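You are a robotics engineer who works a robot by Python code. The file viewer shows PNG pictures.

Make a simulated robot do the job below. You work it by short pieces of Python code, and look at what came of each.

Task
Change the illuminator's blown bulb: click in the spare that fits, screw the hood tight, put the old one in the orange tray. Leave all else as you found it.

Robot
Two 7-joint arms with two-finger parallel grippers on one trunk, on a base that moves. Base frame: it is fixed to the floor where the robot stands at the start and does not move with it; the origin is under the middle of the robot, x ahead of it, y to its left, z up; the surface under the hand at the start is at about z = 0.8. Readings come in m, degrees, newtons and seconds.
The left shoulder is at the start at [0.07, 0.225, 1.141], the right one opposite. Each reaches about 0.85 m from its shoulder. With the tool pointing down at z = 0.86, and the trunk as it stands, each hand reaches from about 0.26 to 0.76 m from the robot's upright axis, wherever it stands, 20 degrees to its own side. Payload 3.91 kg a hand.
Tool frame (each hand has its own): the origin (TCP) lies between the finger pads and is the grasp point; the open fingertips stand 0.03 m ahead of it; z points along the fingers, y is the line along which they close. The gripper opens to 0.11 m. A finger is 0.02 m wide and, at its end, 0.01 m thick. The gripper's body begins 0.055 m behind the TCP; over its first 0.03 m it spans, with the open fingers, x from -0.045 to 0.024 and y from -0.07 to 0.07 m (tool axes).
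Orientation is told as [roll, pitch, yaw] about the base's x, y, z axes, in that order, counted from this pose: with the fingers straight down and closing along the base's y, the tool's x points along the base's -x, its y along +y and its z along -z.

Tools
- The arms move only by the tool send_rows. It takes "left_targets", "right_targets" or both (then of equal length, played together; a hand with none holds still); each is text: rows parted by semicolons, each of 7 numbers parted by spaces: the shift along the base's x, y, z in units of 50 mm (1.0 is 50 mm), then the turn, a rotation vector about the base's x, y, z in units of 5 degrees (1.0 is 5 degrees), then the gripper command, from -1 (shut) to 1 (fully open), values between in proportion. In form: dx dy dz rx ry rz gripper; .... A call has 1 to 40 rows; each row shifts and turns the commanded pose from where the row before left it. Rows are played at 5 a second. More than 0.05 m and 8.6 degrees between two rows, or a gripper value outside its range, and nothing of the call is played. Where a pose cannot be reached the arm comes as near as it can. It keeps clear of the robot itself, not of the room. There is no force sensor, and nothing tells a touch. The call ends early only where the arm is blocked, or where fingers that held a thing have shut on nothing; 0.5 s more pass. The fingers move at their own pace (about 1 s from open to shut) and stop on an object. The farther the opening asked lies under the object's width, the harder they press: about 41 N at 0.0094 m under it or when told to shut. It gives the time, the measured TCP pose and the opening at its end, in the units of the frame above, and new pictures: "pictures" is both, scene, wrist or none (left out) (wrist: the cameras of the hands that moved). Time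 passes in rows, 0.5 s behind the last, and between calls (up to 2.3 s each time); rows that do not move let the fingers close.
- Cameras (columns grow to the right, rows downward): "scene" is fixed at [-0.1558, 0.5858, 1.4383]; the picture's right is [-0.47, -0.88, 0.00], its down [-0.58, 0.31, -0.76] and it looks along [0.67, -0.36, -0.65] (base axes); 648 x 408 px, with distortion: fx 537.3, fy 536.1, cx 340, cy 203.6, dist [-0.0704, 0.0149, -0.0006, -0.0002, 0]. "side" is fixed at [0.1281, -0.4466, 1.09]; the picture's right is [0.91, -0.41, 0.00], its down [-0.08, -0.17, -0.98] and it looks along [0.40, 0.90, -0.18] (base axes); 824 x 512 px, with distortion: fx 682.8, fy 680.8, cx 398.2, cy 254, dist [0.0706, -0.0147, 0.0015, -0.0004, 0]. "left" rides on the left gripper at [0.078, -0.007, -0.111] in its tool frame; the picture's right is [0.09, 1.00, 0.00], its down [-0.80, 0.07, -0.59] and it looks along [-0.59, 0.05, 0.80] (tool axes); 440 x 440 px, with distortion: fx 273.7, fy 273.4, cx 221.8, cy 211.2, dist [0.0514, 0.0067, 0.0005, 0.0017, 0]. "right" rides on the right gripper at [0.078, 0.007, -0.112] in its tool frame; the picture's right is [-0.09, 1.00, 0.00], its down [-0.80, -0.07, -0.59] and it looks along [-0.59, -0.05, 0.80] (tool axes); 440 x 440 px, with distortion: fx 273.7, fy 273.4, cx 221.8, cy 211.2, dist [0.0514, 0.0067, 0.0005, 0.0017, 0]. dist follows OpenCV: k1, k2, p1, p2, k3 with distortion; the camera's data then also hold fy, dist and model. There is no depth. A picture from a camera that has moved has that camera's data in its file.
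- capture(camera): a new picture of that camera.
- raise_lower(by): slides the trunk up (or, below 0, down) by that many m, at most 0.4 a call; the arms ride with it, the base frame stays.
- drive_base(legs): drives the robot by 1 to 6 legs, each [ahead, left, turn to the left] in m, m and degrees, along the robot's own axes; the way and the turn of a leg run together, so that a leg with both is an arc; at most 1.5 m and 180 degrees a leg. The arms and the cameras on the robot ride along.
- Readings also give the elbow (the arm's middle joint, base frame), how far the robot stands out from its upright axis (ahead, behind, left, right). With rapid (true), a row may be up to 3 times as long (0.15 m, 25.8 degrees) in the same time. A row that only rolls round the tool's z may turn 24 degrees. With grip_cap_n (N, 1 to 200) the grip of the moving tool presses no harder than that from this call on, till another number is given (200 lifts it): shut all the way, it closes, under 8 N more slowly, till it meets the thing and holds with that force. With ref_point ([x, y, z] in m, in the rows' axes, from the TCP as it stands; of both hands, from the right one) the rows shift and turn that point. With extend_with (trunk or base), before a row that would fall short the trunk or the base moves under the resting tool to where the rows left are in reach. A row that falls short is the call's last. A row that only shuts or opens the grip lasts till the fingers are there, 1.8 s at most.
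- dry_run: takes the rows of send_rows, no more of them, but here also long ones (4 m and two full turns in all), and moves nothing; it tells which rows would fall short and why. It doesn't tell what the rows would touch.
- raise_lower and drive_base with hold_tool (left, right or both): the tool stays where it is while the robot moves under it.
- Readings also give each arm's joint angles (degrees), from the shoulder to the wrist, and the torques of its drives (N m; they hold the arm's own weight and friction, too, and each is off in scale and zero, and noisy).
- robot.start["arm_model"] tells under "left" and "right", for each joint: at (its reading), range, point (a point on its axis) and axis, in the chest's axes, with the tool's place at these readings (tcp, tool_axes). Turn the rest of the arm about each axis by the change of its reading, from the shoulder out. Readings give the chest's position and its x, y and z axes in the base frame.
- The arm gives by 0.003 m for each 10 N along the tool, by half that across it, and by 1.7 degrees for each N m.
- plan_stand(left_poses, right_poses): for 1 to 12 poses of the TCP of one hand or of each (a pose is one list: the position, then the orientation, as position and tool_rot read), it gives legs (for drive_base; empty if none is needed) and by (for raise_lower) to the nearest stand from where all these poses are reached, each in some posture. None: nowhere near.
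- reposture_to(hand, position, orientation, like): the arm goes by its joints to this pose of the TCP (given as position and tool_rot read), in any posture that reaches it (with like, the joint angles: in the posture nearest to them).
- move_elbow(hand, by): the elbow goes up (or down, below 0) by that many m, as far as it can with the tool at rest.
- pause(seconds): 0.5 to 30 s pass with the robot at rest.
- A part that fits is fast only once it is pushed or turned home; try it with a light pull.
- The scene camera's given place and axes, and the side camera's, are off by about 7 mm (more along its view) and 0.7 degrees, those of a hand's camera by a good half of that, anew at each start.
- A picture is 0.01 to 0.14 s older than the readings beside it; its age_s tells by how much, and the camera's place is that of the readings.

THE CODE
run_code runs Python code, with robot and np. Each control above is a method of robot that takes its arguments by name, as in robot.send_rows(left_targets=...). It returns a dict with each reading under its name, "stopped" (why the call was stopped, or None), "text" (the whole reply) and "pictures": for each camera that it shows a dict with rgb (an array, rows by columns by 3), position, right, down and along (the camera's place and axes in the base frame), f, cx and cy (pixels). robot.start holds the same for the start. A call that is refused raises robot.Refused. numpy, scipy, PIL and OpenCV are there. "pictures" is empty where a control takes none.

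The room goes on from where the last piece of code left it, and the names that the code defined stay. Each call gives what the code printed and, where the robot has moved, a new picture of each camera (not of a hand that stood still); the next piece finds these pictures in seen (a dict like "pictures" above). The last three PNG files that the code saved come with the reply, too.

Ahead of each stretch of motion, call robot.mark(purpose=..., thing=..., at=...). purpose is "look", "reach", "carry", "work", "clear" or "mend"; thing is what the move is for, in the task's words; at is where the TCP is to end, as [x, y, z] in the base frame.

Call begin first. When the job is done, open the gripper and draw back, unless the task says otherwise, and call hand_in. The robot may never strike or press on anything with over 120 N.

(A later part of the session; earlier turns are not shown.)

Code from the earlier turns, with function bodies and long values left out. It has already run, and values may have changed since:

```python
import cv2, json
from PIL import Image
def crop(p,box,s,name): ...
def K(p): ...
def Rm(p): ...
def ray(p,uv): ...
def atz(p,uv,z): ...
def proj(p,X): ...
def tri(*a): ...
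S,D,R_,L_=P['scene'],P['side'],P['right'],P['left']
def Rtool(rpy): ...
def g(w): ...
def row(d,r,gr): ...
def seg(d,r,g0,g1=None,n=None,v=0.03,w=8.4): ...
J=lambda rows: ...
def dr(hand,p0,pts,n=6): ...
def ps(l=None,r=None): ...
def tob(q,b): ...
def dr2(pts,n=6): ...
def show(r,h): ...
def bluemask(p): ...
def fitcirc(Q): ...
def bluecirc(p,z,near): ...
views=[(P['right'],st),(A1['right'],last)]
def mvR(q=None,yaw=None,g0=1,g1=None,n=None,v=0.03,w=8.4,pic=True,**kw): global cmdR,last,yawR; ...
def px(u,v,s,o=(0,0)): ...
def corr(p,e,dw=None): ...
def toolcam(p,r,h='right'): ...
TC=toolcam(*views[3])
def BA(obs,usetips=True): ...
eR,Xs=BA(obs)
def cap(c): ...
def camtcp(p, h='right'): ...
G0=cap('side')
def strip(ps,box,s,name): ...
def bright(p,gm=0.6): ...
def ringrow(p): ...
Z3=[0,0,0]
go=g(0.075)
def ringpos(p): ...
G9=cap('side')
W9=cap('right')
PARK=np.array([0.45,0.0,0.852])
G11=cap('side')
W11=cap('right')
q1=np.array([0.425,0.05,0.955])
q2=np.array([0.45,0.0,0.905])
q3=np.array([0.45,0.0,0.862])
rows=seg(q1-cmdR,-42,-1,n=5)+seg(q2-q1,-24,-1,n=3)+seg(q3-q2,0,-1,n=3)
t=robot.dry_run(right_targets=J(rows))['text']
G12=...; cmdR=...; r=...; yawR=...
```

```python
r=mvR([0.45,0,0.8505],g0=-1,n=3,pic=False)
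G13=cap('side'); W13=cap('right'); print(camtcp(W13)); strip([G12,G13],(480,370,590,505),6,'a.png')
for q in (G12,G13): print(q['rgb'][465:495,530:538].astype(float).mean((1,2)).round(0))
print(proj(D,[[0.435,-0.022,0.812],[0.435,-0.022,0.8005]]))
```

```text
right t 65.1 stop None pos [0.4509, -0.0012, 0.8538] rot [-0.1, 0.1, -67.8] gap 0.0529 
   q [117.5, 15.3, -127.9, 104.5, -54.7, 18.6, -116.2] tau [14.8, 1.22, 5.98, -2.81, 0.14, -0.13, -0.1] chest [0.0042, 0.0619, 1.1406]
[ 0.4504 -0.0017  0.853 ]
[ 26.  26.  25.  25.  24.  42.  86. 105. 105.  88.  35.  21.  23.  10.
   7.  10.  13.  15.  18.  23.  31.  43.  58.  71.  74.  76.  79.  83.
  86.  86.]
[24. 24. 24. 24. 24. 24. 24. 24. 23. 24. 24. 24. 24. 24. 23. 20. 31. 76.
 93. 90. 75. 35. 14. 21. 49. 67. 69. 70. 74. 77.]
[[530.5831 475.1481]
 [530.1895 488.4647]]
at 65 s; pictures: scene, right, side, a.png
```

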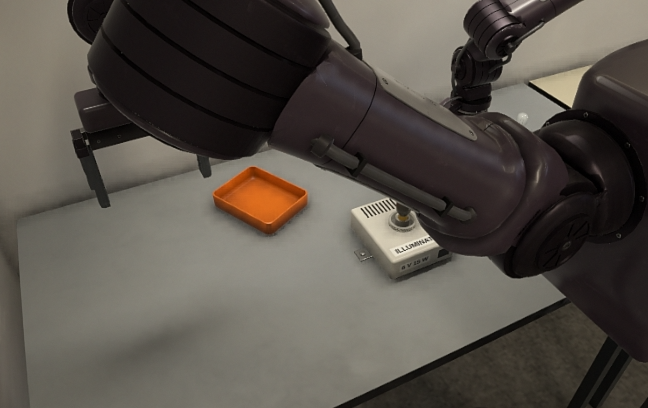

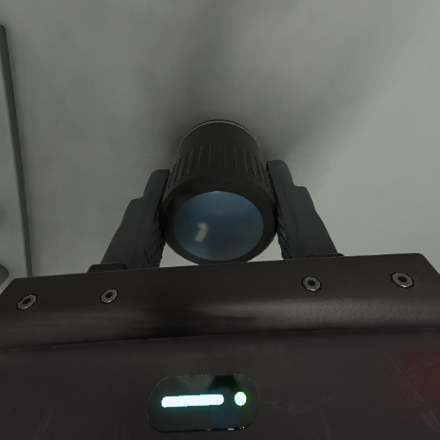

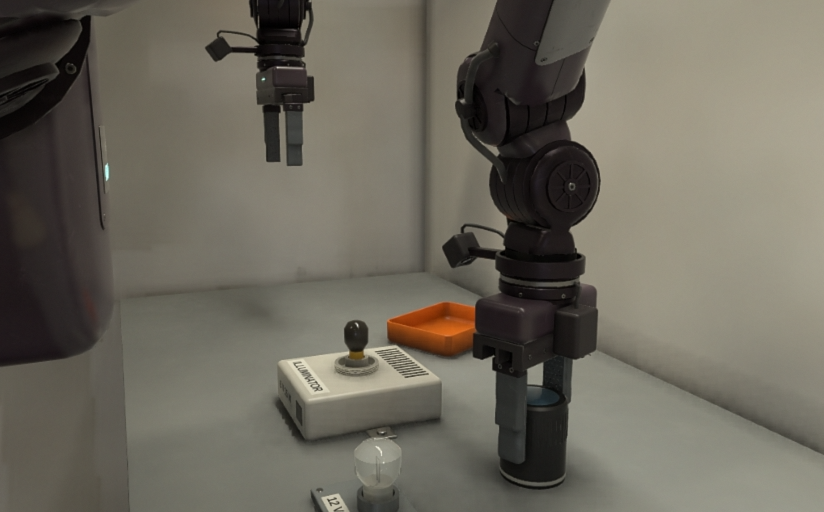

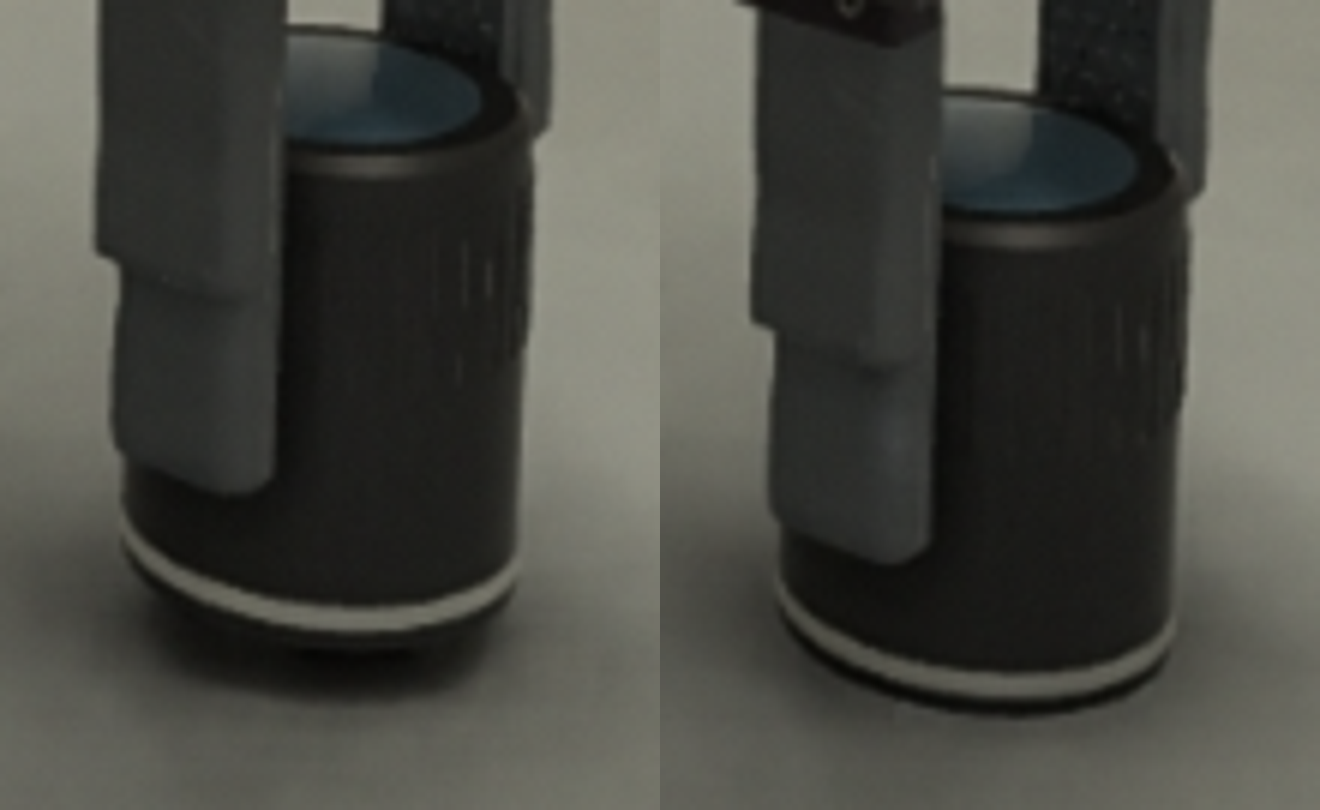

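```python
PARKCMD=cmdR.copy(); PARKYAW=yawR
robot.mark(purpose='clear',thing='hood',at=[0.465,-0.085,0.965])
q1=np.array([0.45,0,0.925]); q2=np.array([0.465,-0.085,0.965])
rows=[row([0,0,0.001],Z3,-1),row(Z3,Z3,go)]+seg(q1-cmdR-[0,0,0.001],0,go,n=3)+seg(q2-q1,-30,go,n=4)
r=robot.send_rows(right_targets=J(rows)); cmdR=q2.copy(); yawR-=30; show(r,'right'); last=r
W14=cap('right'); views.append((W14,r)); print(camtcp(W14))
crop(W14,(0,20,200,280),5,'a.png'); crop(W14,(220,160,340,280),8,'b.png')
```

```text
right t 67.9 stop None pos [0.466, -0.0862, 0.9669] rot [-0.2, 0.1, -97.8] gap 0.0747 
   q [131.4, 30.9, -125.6, 107.9, -67.7, 29.3, -100.4] tau [14.62, -1.43, 6.79, -3.69, -0.08, -0.06, -0.12] chest [0.0042, 0.0622, 1.1404]
[ 0.4645 -0.0848  0.966 ]
at 68 s; pictures: scene, right, side, a.png, b.png
```

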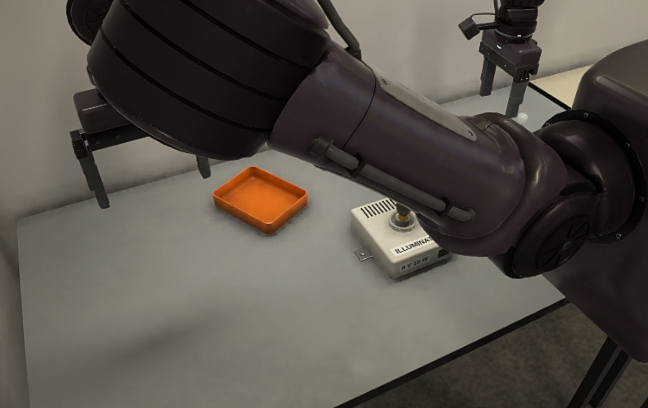

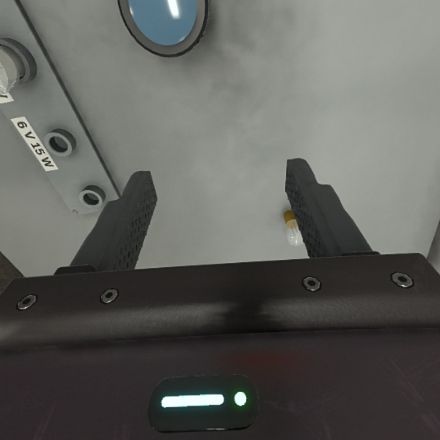

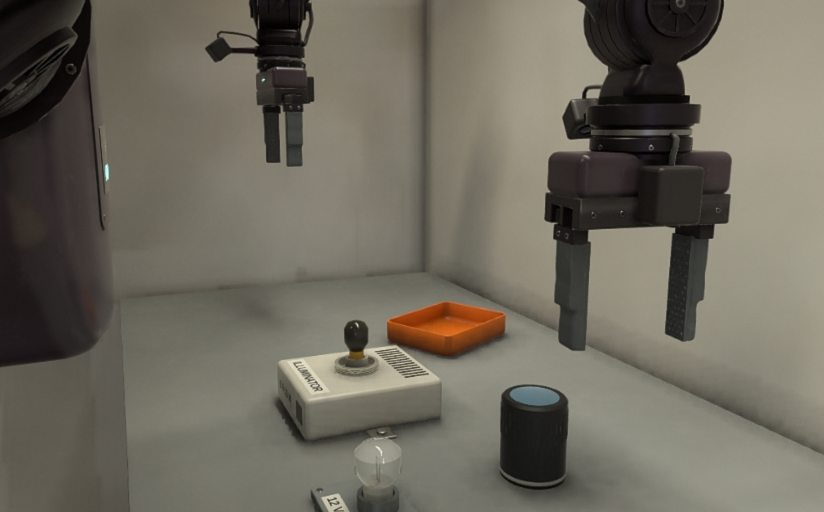

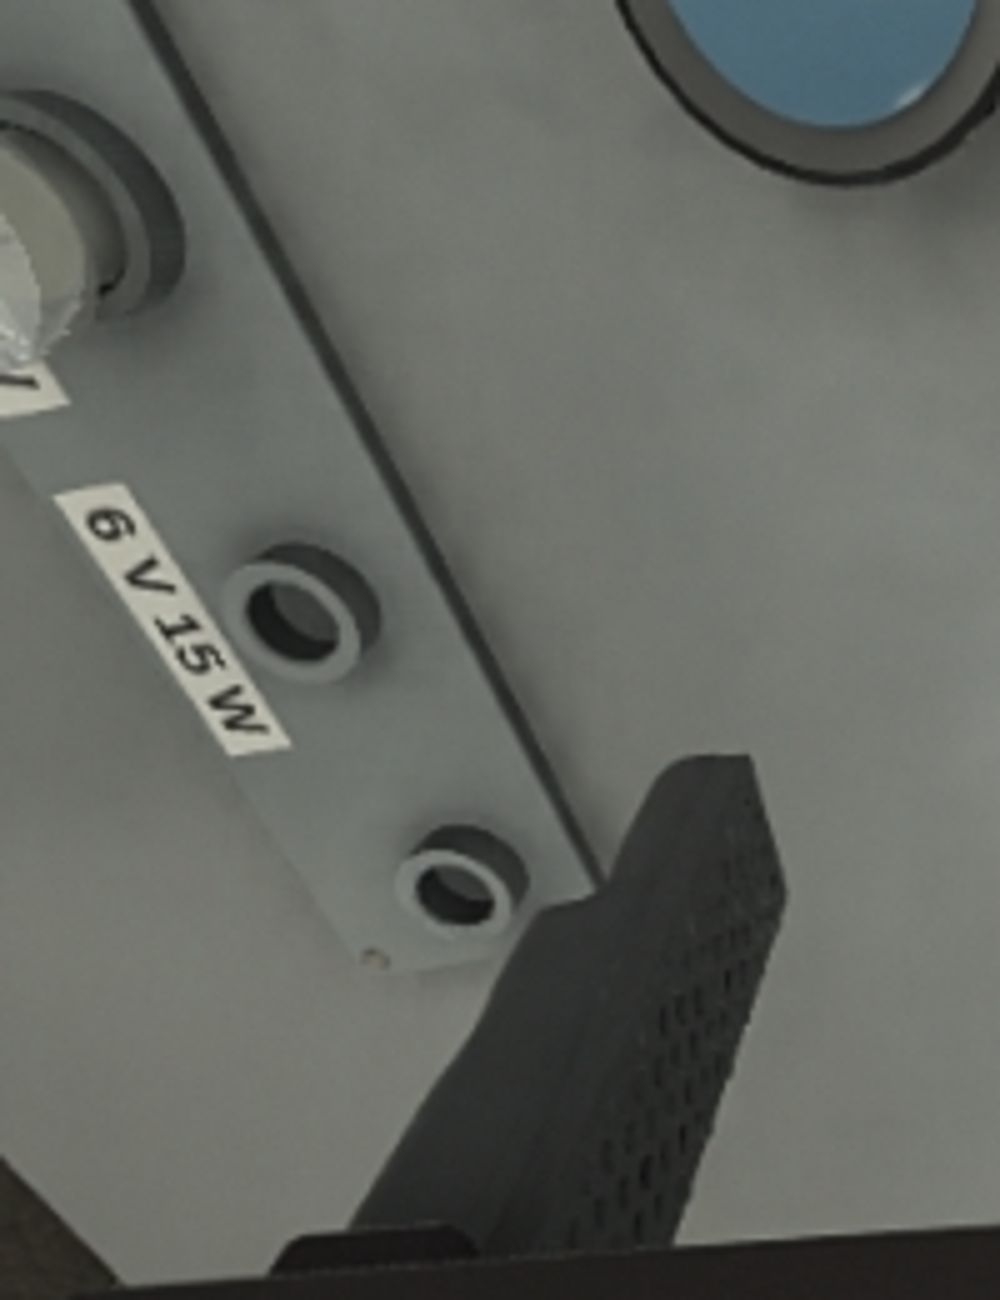

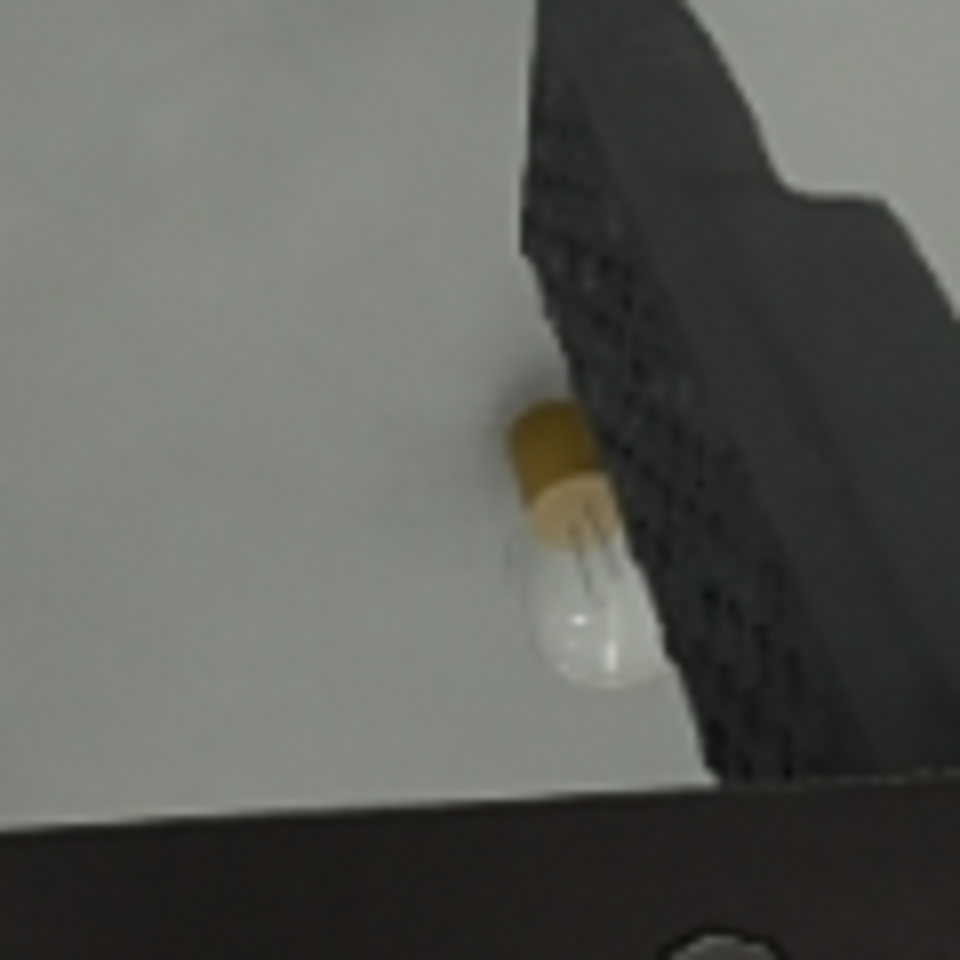

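```python
SP,res=tri((corr(views[0][0],eR),px(467,388,14,(10,140))),(corr(W14,eR),px(577,510,8,(220,160))),(corr(views[1][0],eR),px(1066,581,2.5)))
print(SP,res)
WL=cap('left'); print(camtcp(WL,'left'),last['left_position'],last['left_tool_rot'])
cmdL=(camtcp(WL,'left')+np.array(last['left_position'])+np.array([0.3841,0.5395,1.062]))/3; yawL=0.
qL=np.array([0.3624,0.184,0.948]); qR=np.array([SP[0],SP[1]+0.001,0.905])
g5=g(0.05)
rl=seg(qL-cmdL,-105,1,g5,n=14)
rr=seg(qR-cmdR,-12,go,g5,n=8)+seg(Z3,0,g5,n=6)
print(robot.dry_run(left_targets=J(rl+seg([0,0,-0.06],0,g5,n=3)),right_targets=J(rr+seg([0,0,-0.06],0,g5,n=3)))['text'])
```

```text
[ 0.5209 -0.231   0.8156] [0.0005, 0.0014, 0.001]
[0.3836 0.5397 1.0625] [0.3839, 0.5395, 1.0627] [-0.2, 0.1, 0.0]
every row is in reach
at 68 s; pictures: scene, side
```

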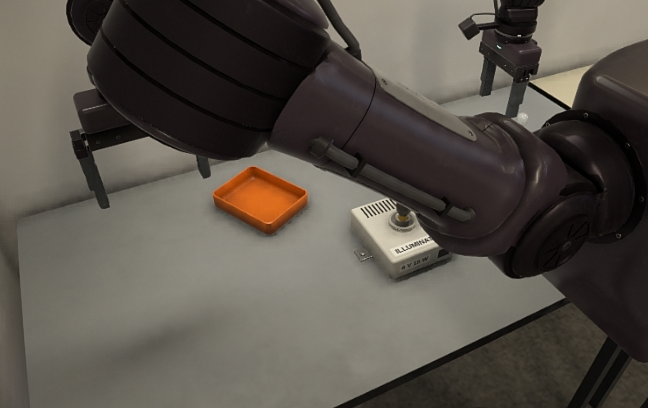

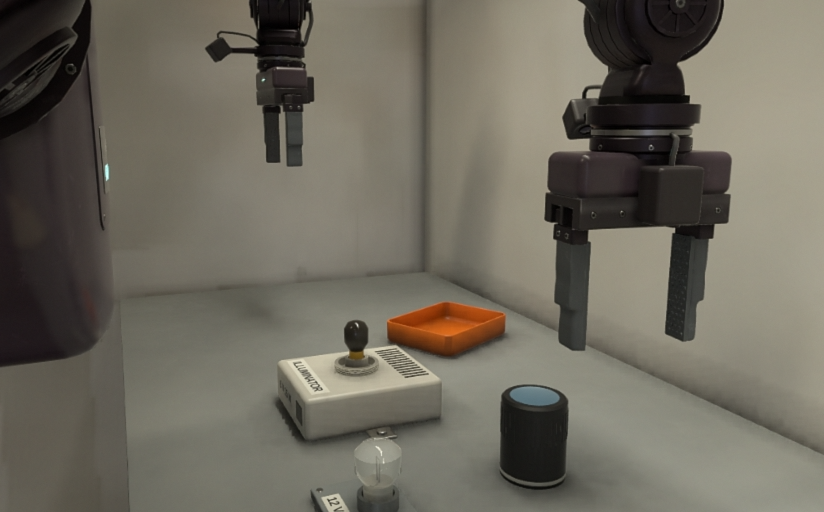

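```python
robot.mark(purpose='reach',thing='blown bulb (left hand) and spare bulb (right hand)',at=qL.tolist())
r=robot.send_rows(left_targets=J(rl),right_targets=J(rr)); cmdL=qL.copy(); yawL=-105.; cmdR=qR.copy(); yawR-=12; last=r
show(r,'left'); show(r,'right')
L1=cap('left'); W15=cap('right'); G15=cap('side'); views.append((W15,r)); rL1=r
print(camtcp(L1,'left'),camtcp(W15),cmdR)
crop(L1,(110,20,330,240),5,'a.png'); crop(W15,(160,80,280,220),8,'b.png'); crop(G15,(305,250,410,385),8,'c.png')
```

```text
left t 71.9 stop None pos [0.3622, 0.1837, 0.9499] rot [-0.4, 0.3, -105.1] gap 0.05 
   q [-45.6, 145.5, 58.6, 129.9, -64.5, 24.9, 75.9] tau [12.35, 0.67, 5.97, -3.4, 0.04, -0.04, -0.06] chest [0.0038, 0.0598, 1.1408]
right t 71.9 stop None pos [0.5218, -0.232, 0.907] rot [-0.2, 0.0, -109.9] gap 0.0505 
   q [123.1, 42.9, -133.7, 93.1, -69.0, 22.5, -115.0] tau [15.85, -3.83, 7.24, -2.97, 0.07, 0.05, -0.06] chest [0.0038, 0.0598, 1.1408]
[0.3621 0.1833 0.9493] [ 0.5225 -0.2308  0.9049] [ 0.5209 -0.23    0.905 ]
at 72 s; pictures: scene, right, left, side, a.png, b.png, c.png
```

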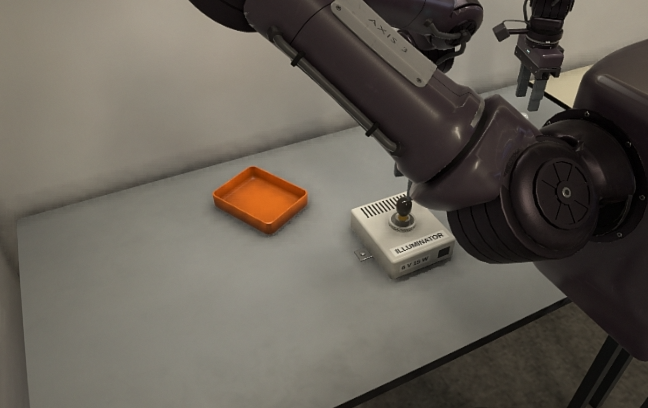

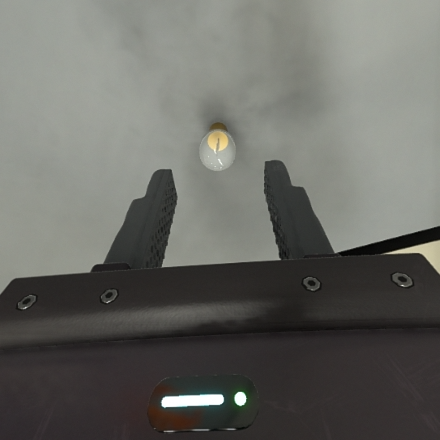

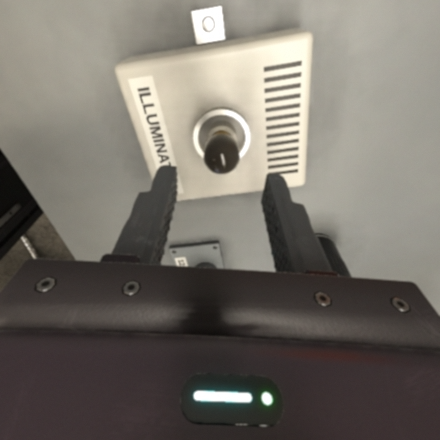

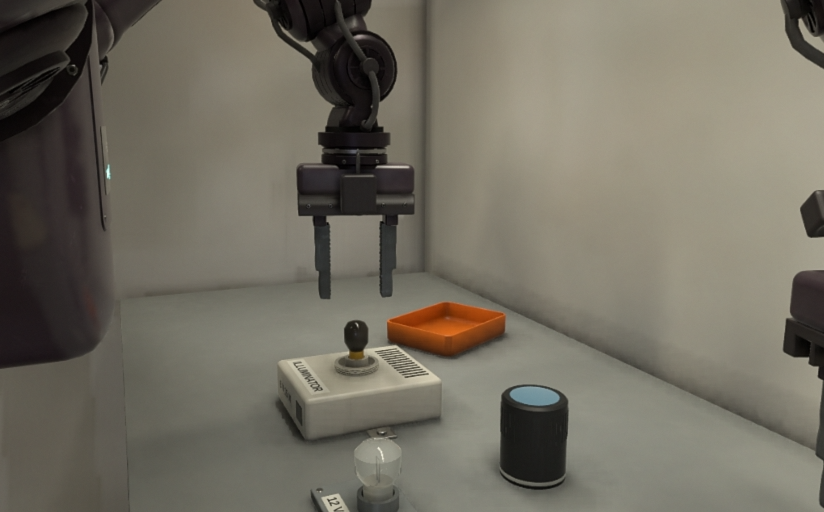

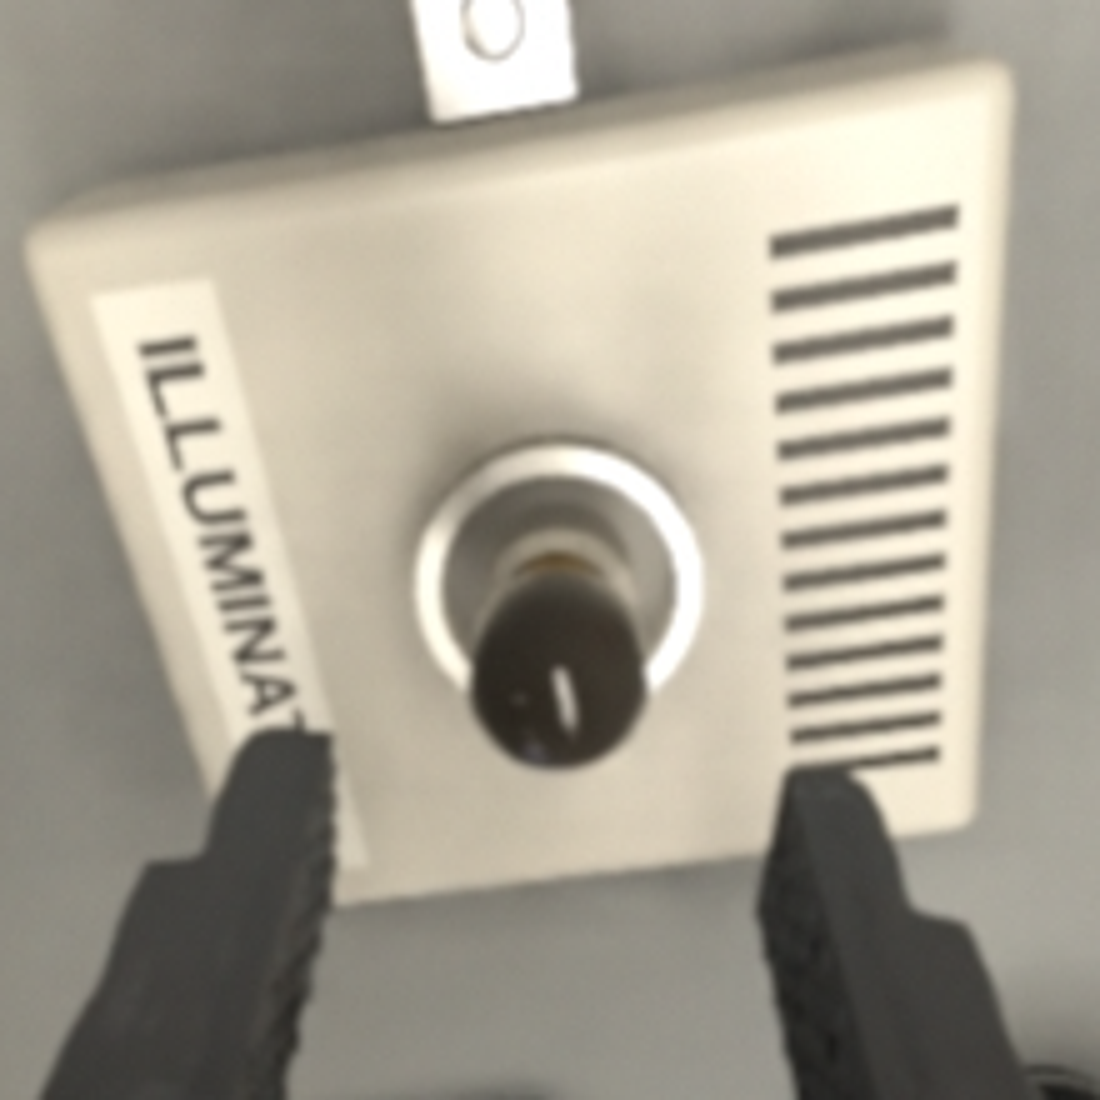

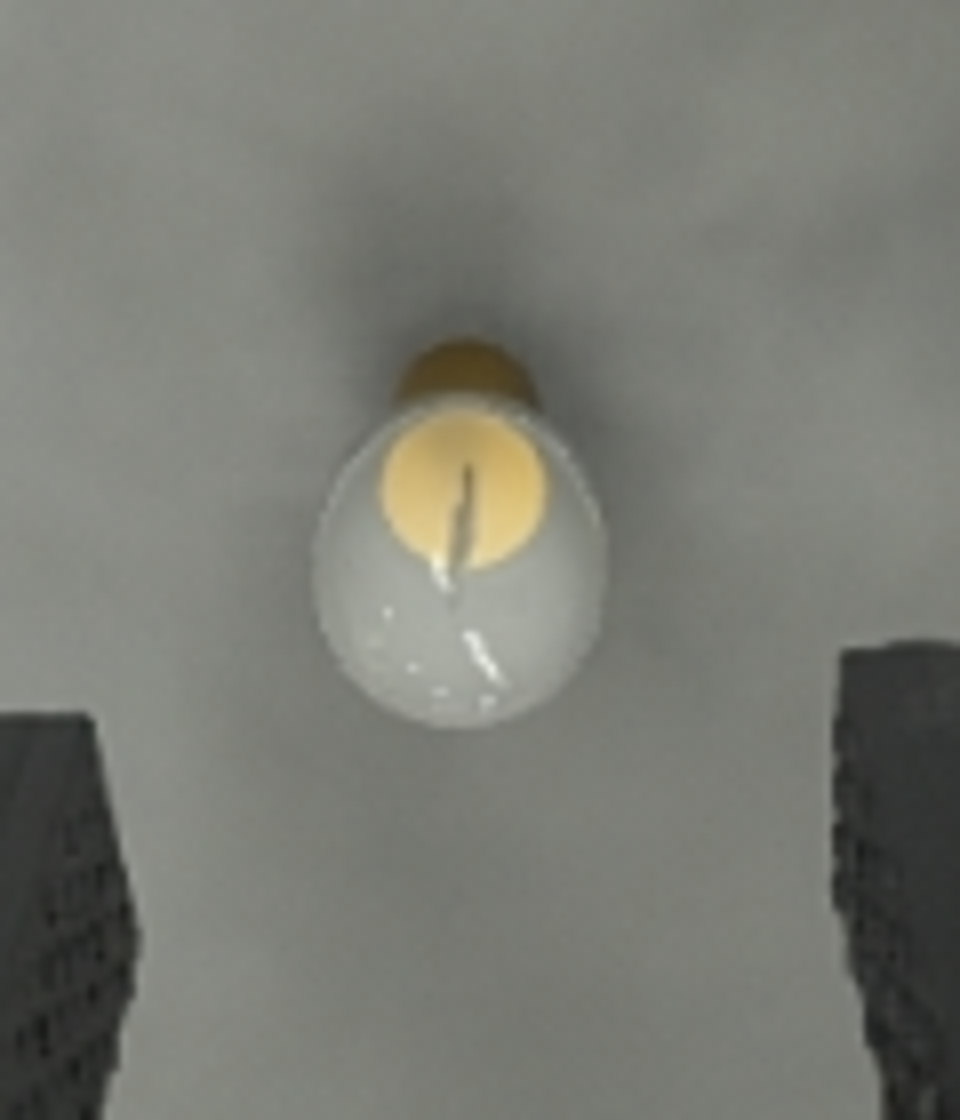

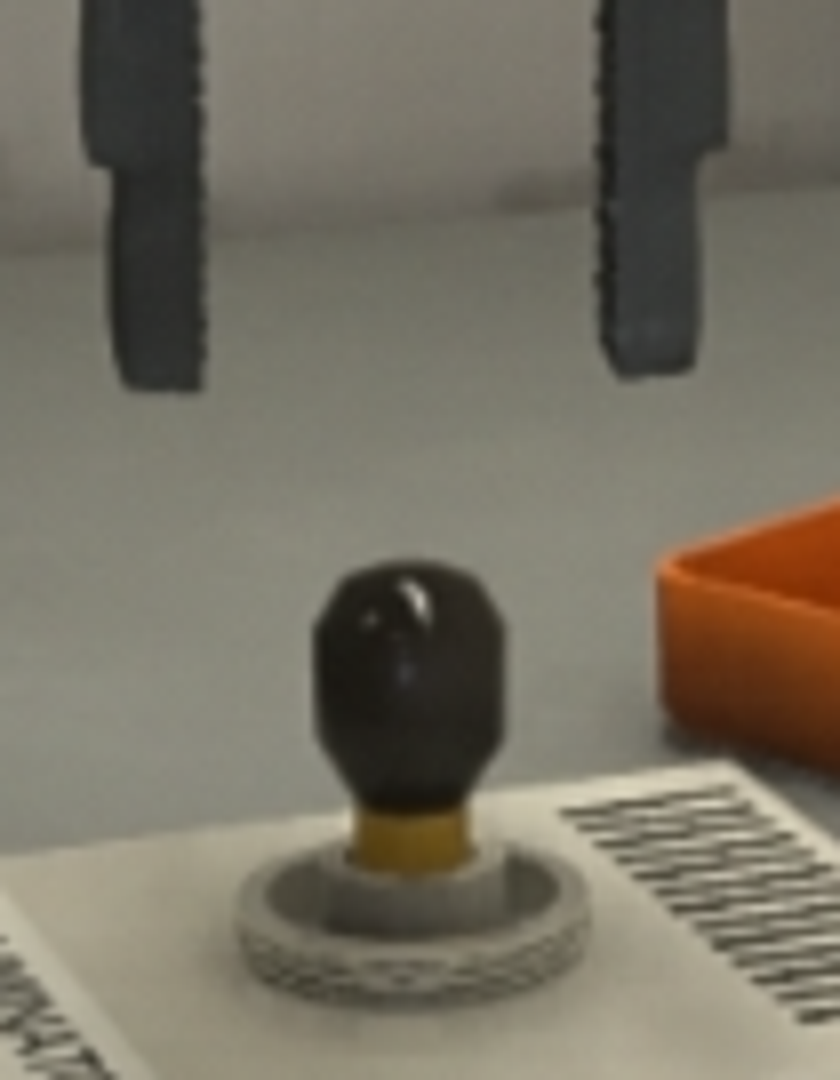

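```python
robot.mark(purpose='reach',thing='blown bulb',at=[0.3625,0.184,0.897])
q=np.array([0.3627,0.184,0.8955])
rows=seg(q-cmdL,0,g5,g(0.04),n=4)+[row(Z3,Z3,-1)]
r=robot.send_rows(left_targets=J(rows),grip_cap_n=18); cmdL=q; show(r,'left')
L2=cap('left'); G16=cap('side'); print(camtcp(L2,'left')); rL2=r
if not r['stopped'] and 0.02<r['left_finger_gap']<0.027:
    robot.mark(purpose='work',thing='blown bulb',at=[0.3625,0.184,0.93])
    r=robot.send_rows(left_targets=J(seg([0,0,0.009],0,-1,n=6))); cmdL=cmdL+[0,0,0.009]; show(r,'left')
L3=cap('left'); G17=cap('side'); print(camtcp(L3,'left'))
strip([G16,G17],(320,290,395,385),9,'a.png'); strip([L2,L3],(160,110,290,270),5,'b.png')
```

```text
left t 74.2 stop None pos [0.3624, 0.1827, 0.8974] rot [0.0, 0.1, -105.0] gap 0.0234 
   q [-54.2, 146.6, 56.4, 129.2, -62.4, 15.1, 75.7] tau [12.12, 0.3, 5.69, -2.2, 0.13, 0.03, -0.11] chest [0.0037, 0.0595, 1.1408]
[0.3627 0.1828 0.8975]
left t 75.7 stop None pos [0.3623, 0.1836, 0.9055] rot [-0.1, 0.1, -105.1] gap 0.0233 
   q [-53.0, 146.2, 56.9, 129.4, -63.0, 16.7, 75.6] tau [13.06, 0.4, 6.2, -2.38, -0.05, 0.02, -0.06] chest [0.0039, 0.0596, 1.1407]
[0.3644 0.183  0.9048]
at 76 s; pictures: scene, left, side, a.png, b.png
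```

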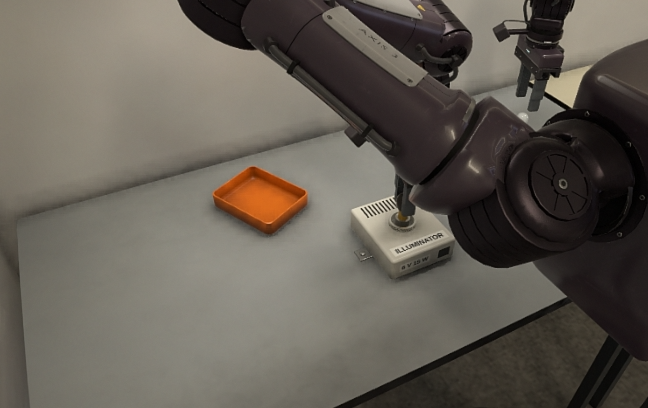

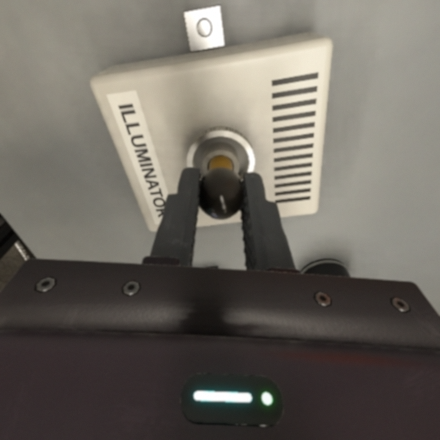

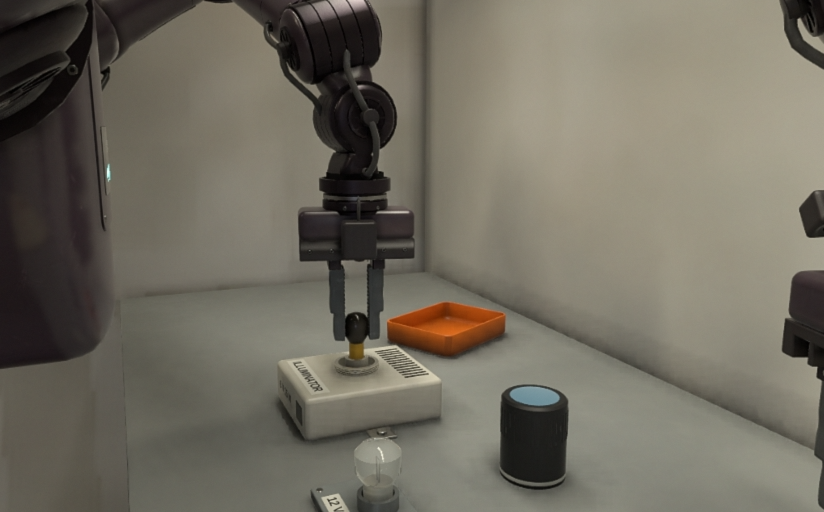

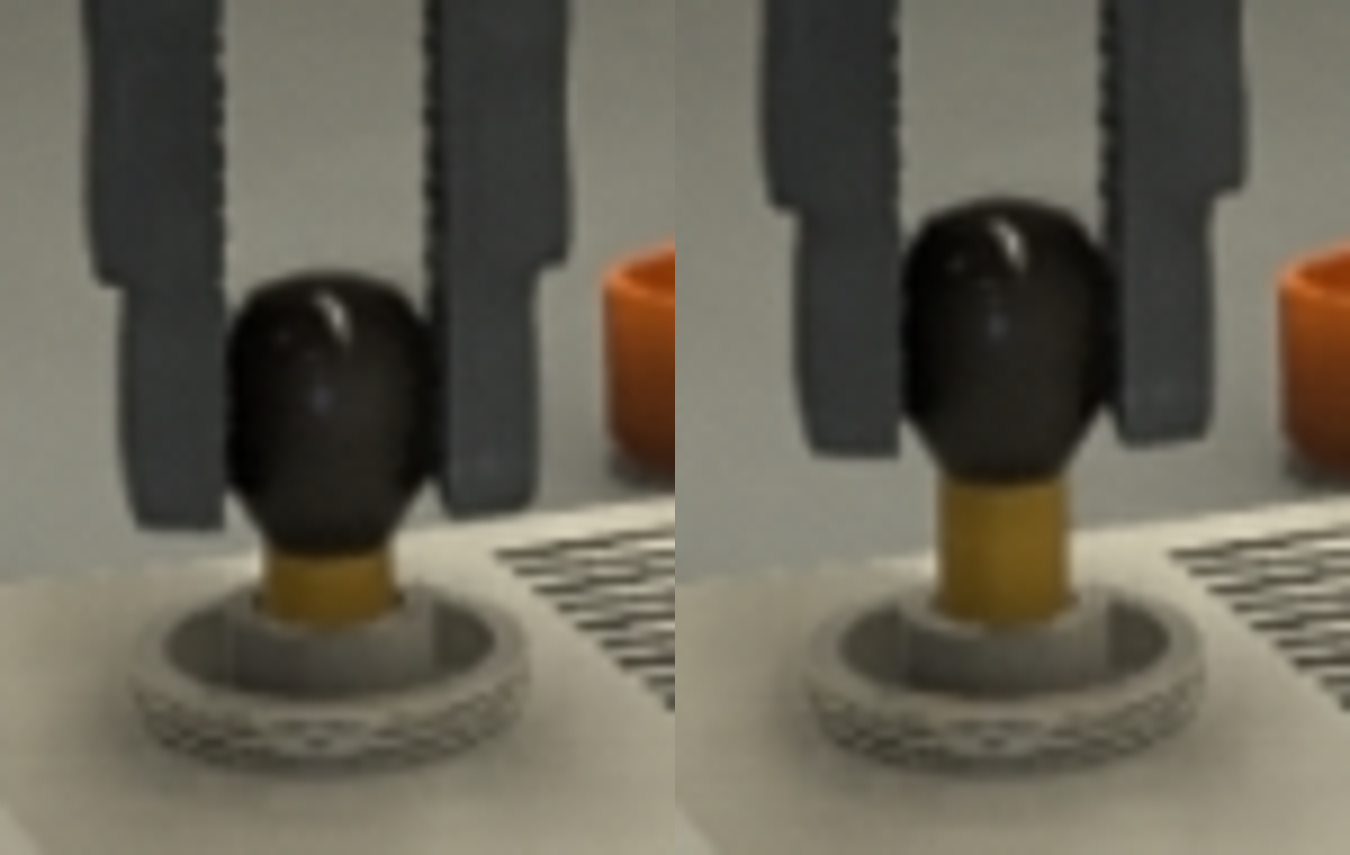

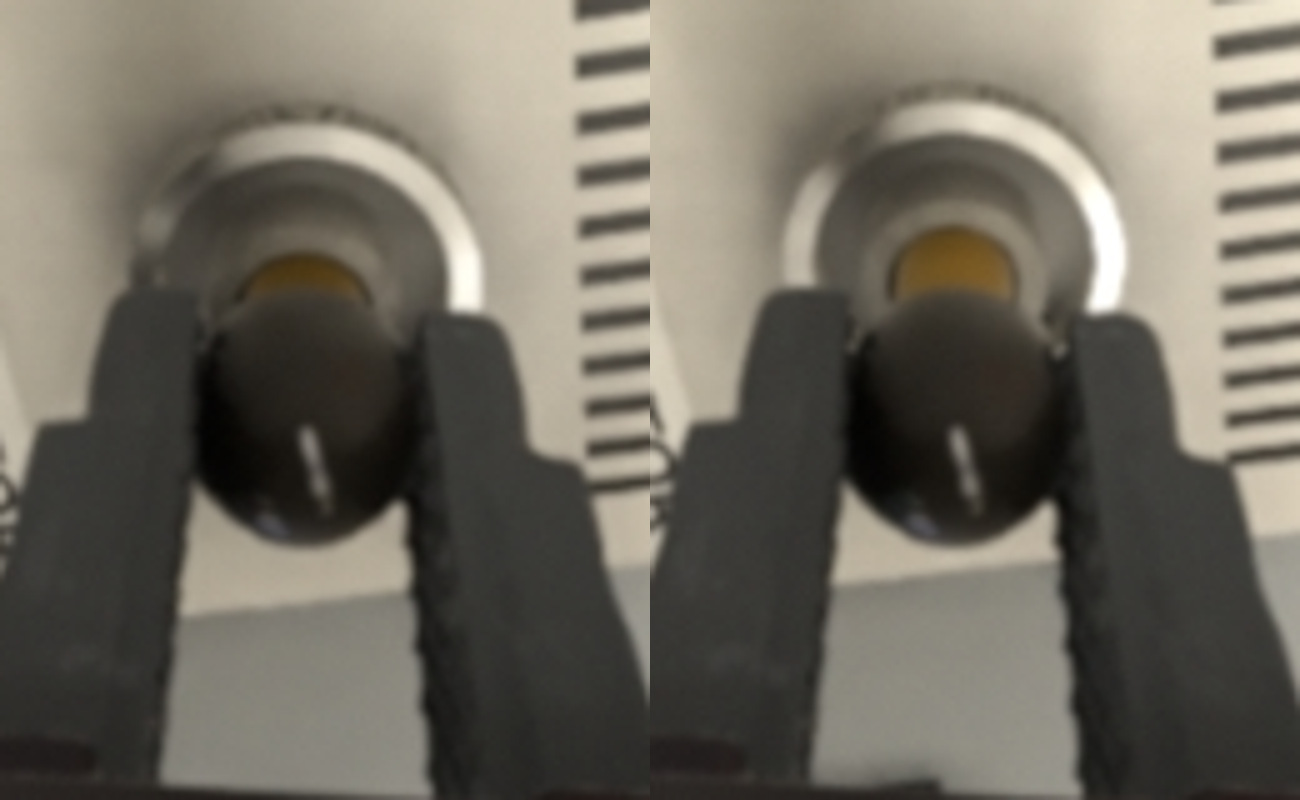

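```python
r=robot.send_rows(left_targets=J(seg([0,0,0.03],0,-1,n=3))); cmdL=cmdL+[0,0,0.03]; show(r,'left')
L4=cap('left'); G18=cap('side'); S18=cap('scene'); print(camtcp(L4,'left'))
qW=np.array([0.45,0.44,0.97])
robot.mark(purpose='carry',thing='blown bulb',at=qW.tolist())
rows=seg(qW-cmdL,0,-1,n=8)
t=robot.dry_run(left_targets=J(rows+seg(np.array([0.567,0.365,0.9])-qW,0,-1,n=4)+seg([0,0,-0.05],0,-1,n=2)))['text']; print(t)
if t.startswith('every'):
    r=robot.send_rows(left_targets=J(rows)); cmdL=qW.copy(); show(r,'left'); last=r
strip([G16,G18],(320,270,395,385),9,'a.png'); crop(L4,(160,90,290,230),7,'b.png')
c15=corr(W15,eR)
o=(160,80)
for z in (0.816,0.818,0.82,0.822): print(z,atz(c15,px(464,490,8,o),z),np.linalg.norm(atz(c15,px(381,490,8,o),z)-atz(c15,px(547,490,8,o),z)))
print('bottom near edge',atz(c15,px(468,338,8,o),0.801))
print(tri((corr(views[0][0],eR),px(467,388,14,(10,140))),(corr(W14,eR),px(577,510,8,(220,160))),(c15,px(464,490,8,o))))
```

```text
left t 76.7 stop None pos [0.3625, 0.1822, 0.9363] rot [0.0, 0.1, -105.0] gap 0.0233 
   q [-48.7, 145.1, 59.0, 129.9, -64.9, 21.9, 75.6] tau [12.83, 1.4, 6.29, -3.45, -0.06, 0.01, -0.09] chest [0.0038, 0.0596, 1.1407]
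[0.3642 0.1844 0.9339]
every row is in reach
left t 79.5 stop None pos [0.4503, 0.4388, 0.9724] rot [0.0, 0.1, -105.1] gap 0.0233 
   q [-26.6, 127.2, 22.4, 105.7, -71.1, 28.7, 21.5] tau [11.86, 8.51, 7.05, -3.74, 0.09, -0.06, -0.06] chest [0.0043, 0.0602, 1.141]
0.816 [ 0.5202 -0.2311  0.816 ] 0.015564948273403788
0.818 [ 0.5205 -0.2304  0.818 ] 0.015407014509789216
0.82 [ 0.5209 -0.2297  0.82  ] 0.015249080746174534
0.822 [ 0.5212 -0.229   0.822 ] 0.015091146982559837
bottom near edge [ 0.5243 -0.2229  0.801 ]
(array([ 0.5202, -0.2304,  0.8171]), [0.0007, 0.0008, 0.0004])
at 79 s; pictures: scene, left, side, a.png, b.png
```

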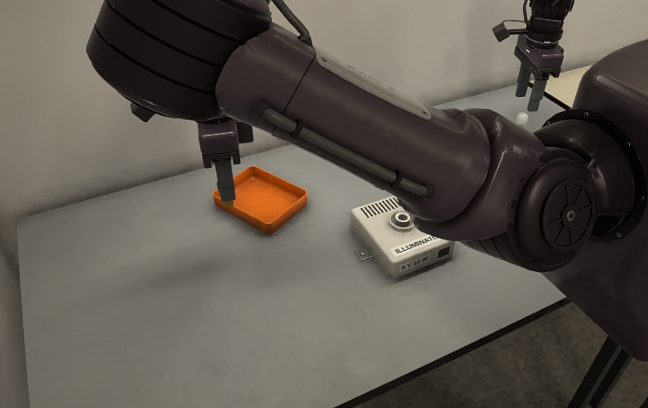

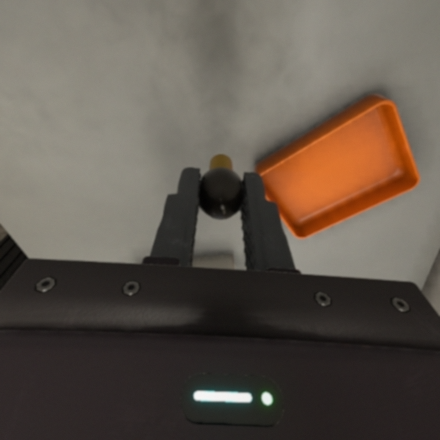

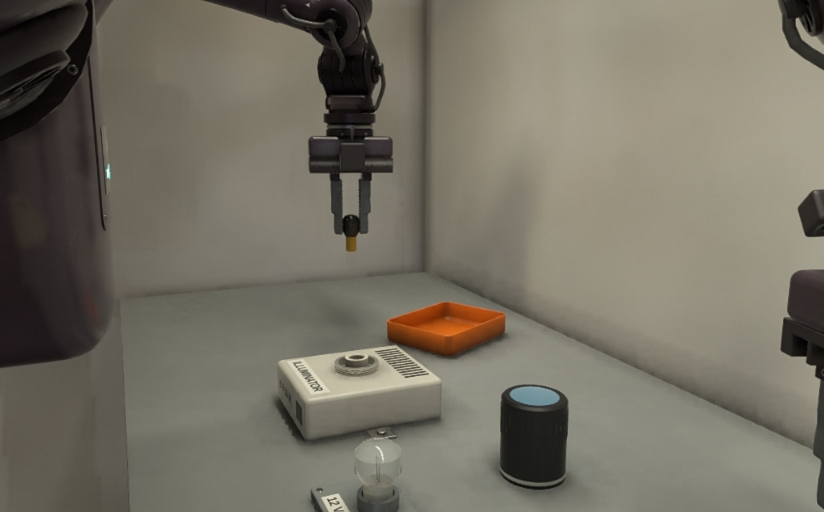

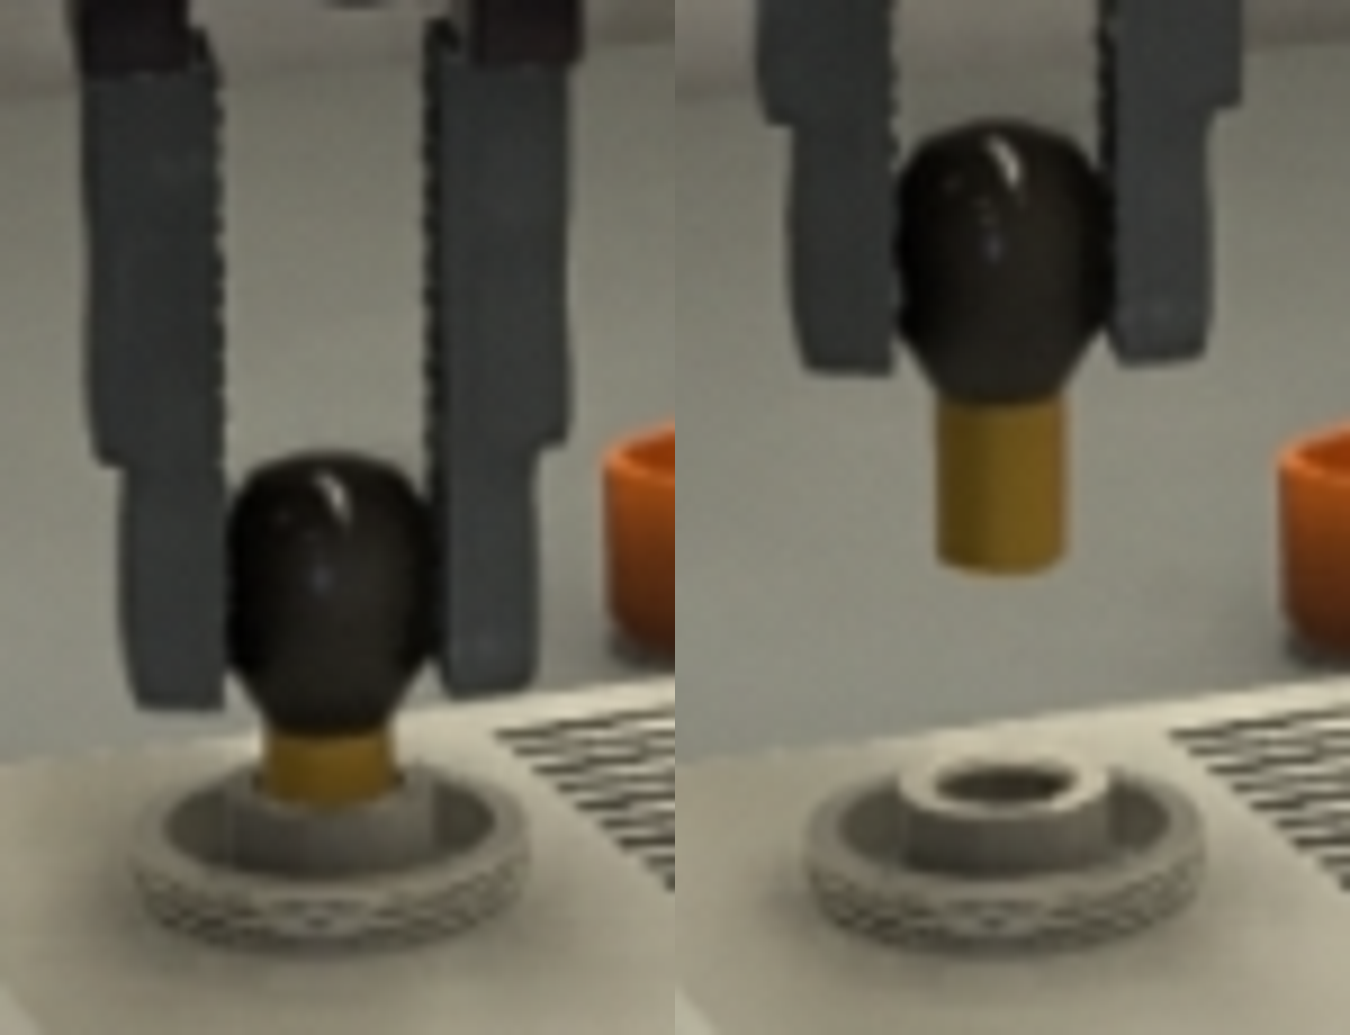

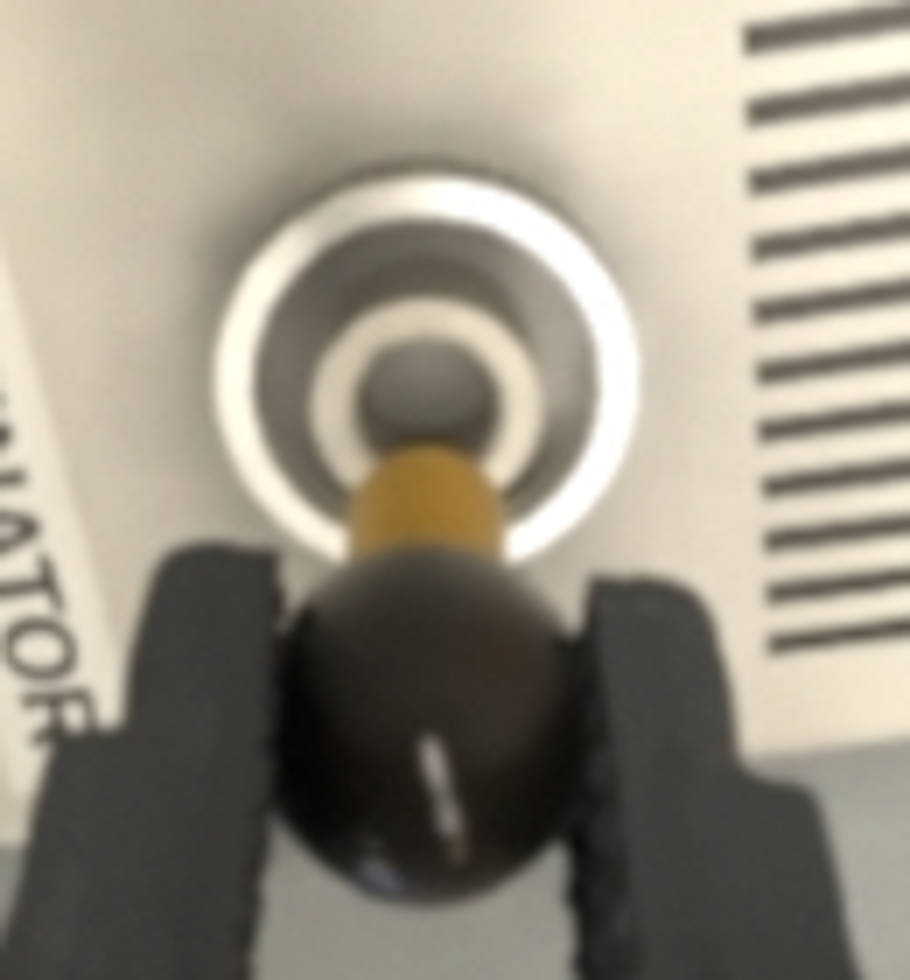

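```python
q=np.array([cmdR[0]-0.0009,cmdR[1]+0.0011,0.8520])
robot.mark(purpose='reach',thing='spare bulb',at=q.round(4).tolist())
rows=seg(q-cmdR,0,g5,g(0.036),n=4)
r=robot.send_rows(right_targets=J(rows),grip_cap_n=20); cmdR=q; show(r,'right')
W16=cap('right'); print(camtcp(W16))
TCn=dict(TC); TCn['position']=np.array([0.078,0.007,-0.112]); TCc=corr(TCn,eR)
def overlay(p,box,s,name,circles):
    im=np.array(Image.fromarray(p['rgb']).crop(box).resize(((box[2]-box[0])*s,(box[3]-box[1])*s),Image.BICUBIC))
    th=np.linspace(0,2*np.pi,36,endpoint=False)
    for cam,c,rad,col in circles:
        uv=proj(cam,np.array(c)+rad*np.c_[np.cos(th),np.sin(th),0*th])
        for u,v in uv: cv2.circle(im,(int(round((u+0.5-box[0])*s)),int(round((v+0.5-box[1])*s))),2,col,-1)
    Image.fromarray(im).save(name)
bm=lambda x,y,z:[(TCc,(x,y,z),0.0075,(255,0,0)),(TCc,(x,y,z-0.02),0.0075,(0,0,255)),(TCc,(x,y,z-0.0425),0.012,(0,255,0))]
overlay(W16,(170,130,270,240),10,'a.png',bm(0,0,0.052))
```

```text
right t 80.6 stop None pos [0.5214, -0.2296, 0.854] rot [-0.2, 0.3, -109.8] gap 0.0363 
   q [112.4, 45.3, -127.4, 91.5, -68.4, 15.0, -116.3] tau [17.05, -2.27, 7.59, -1.6, -0.02, -0.04, -0.07] chest [0.0046, 0.0597, 1.1407]
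[ 0.5216 -0.2301  0.8524]
at 81 s; pictures: scene, right, side, a.png
```

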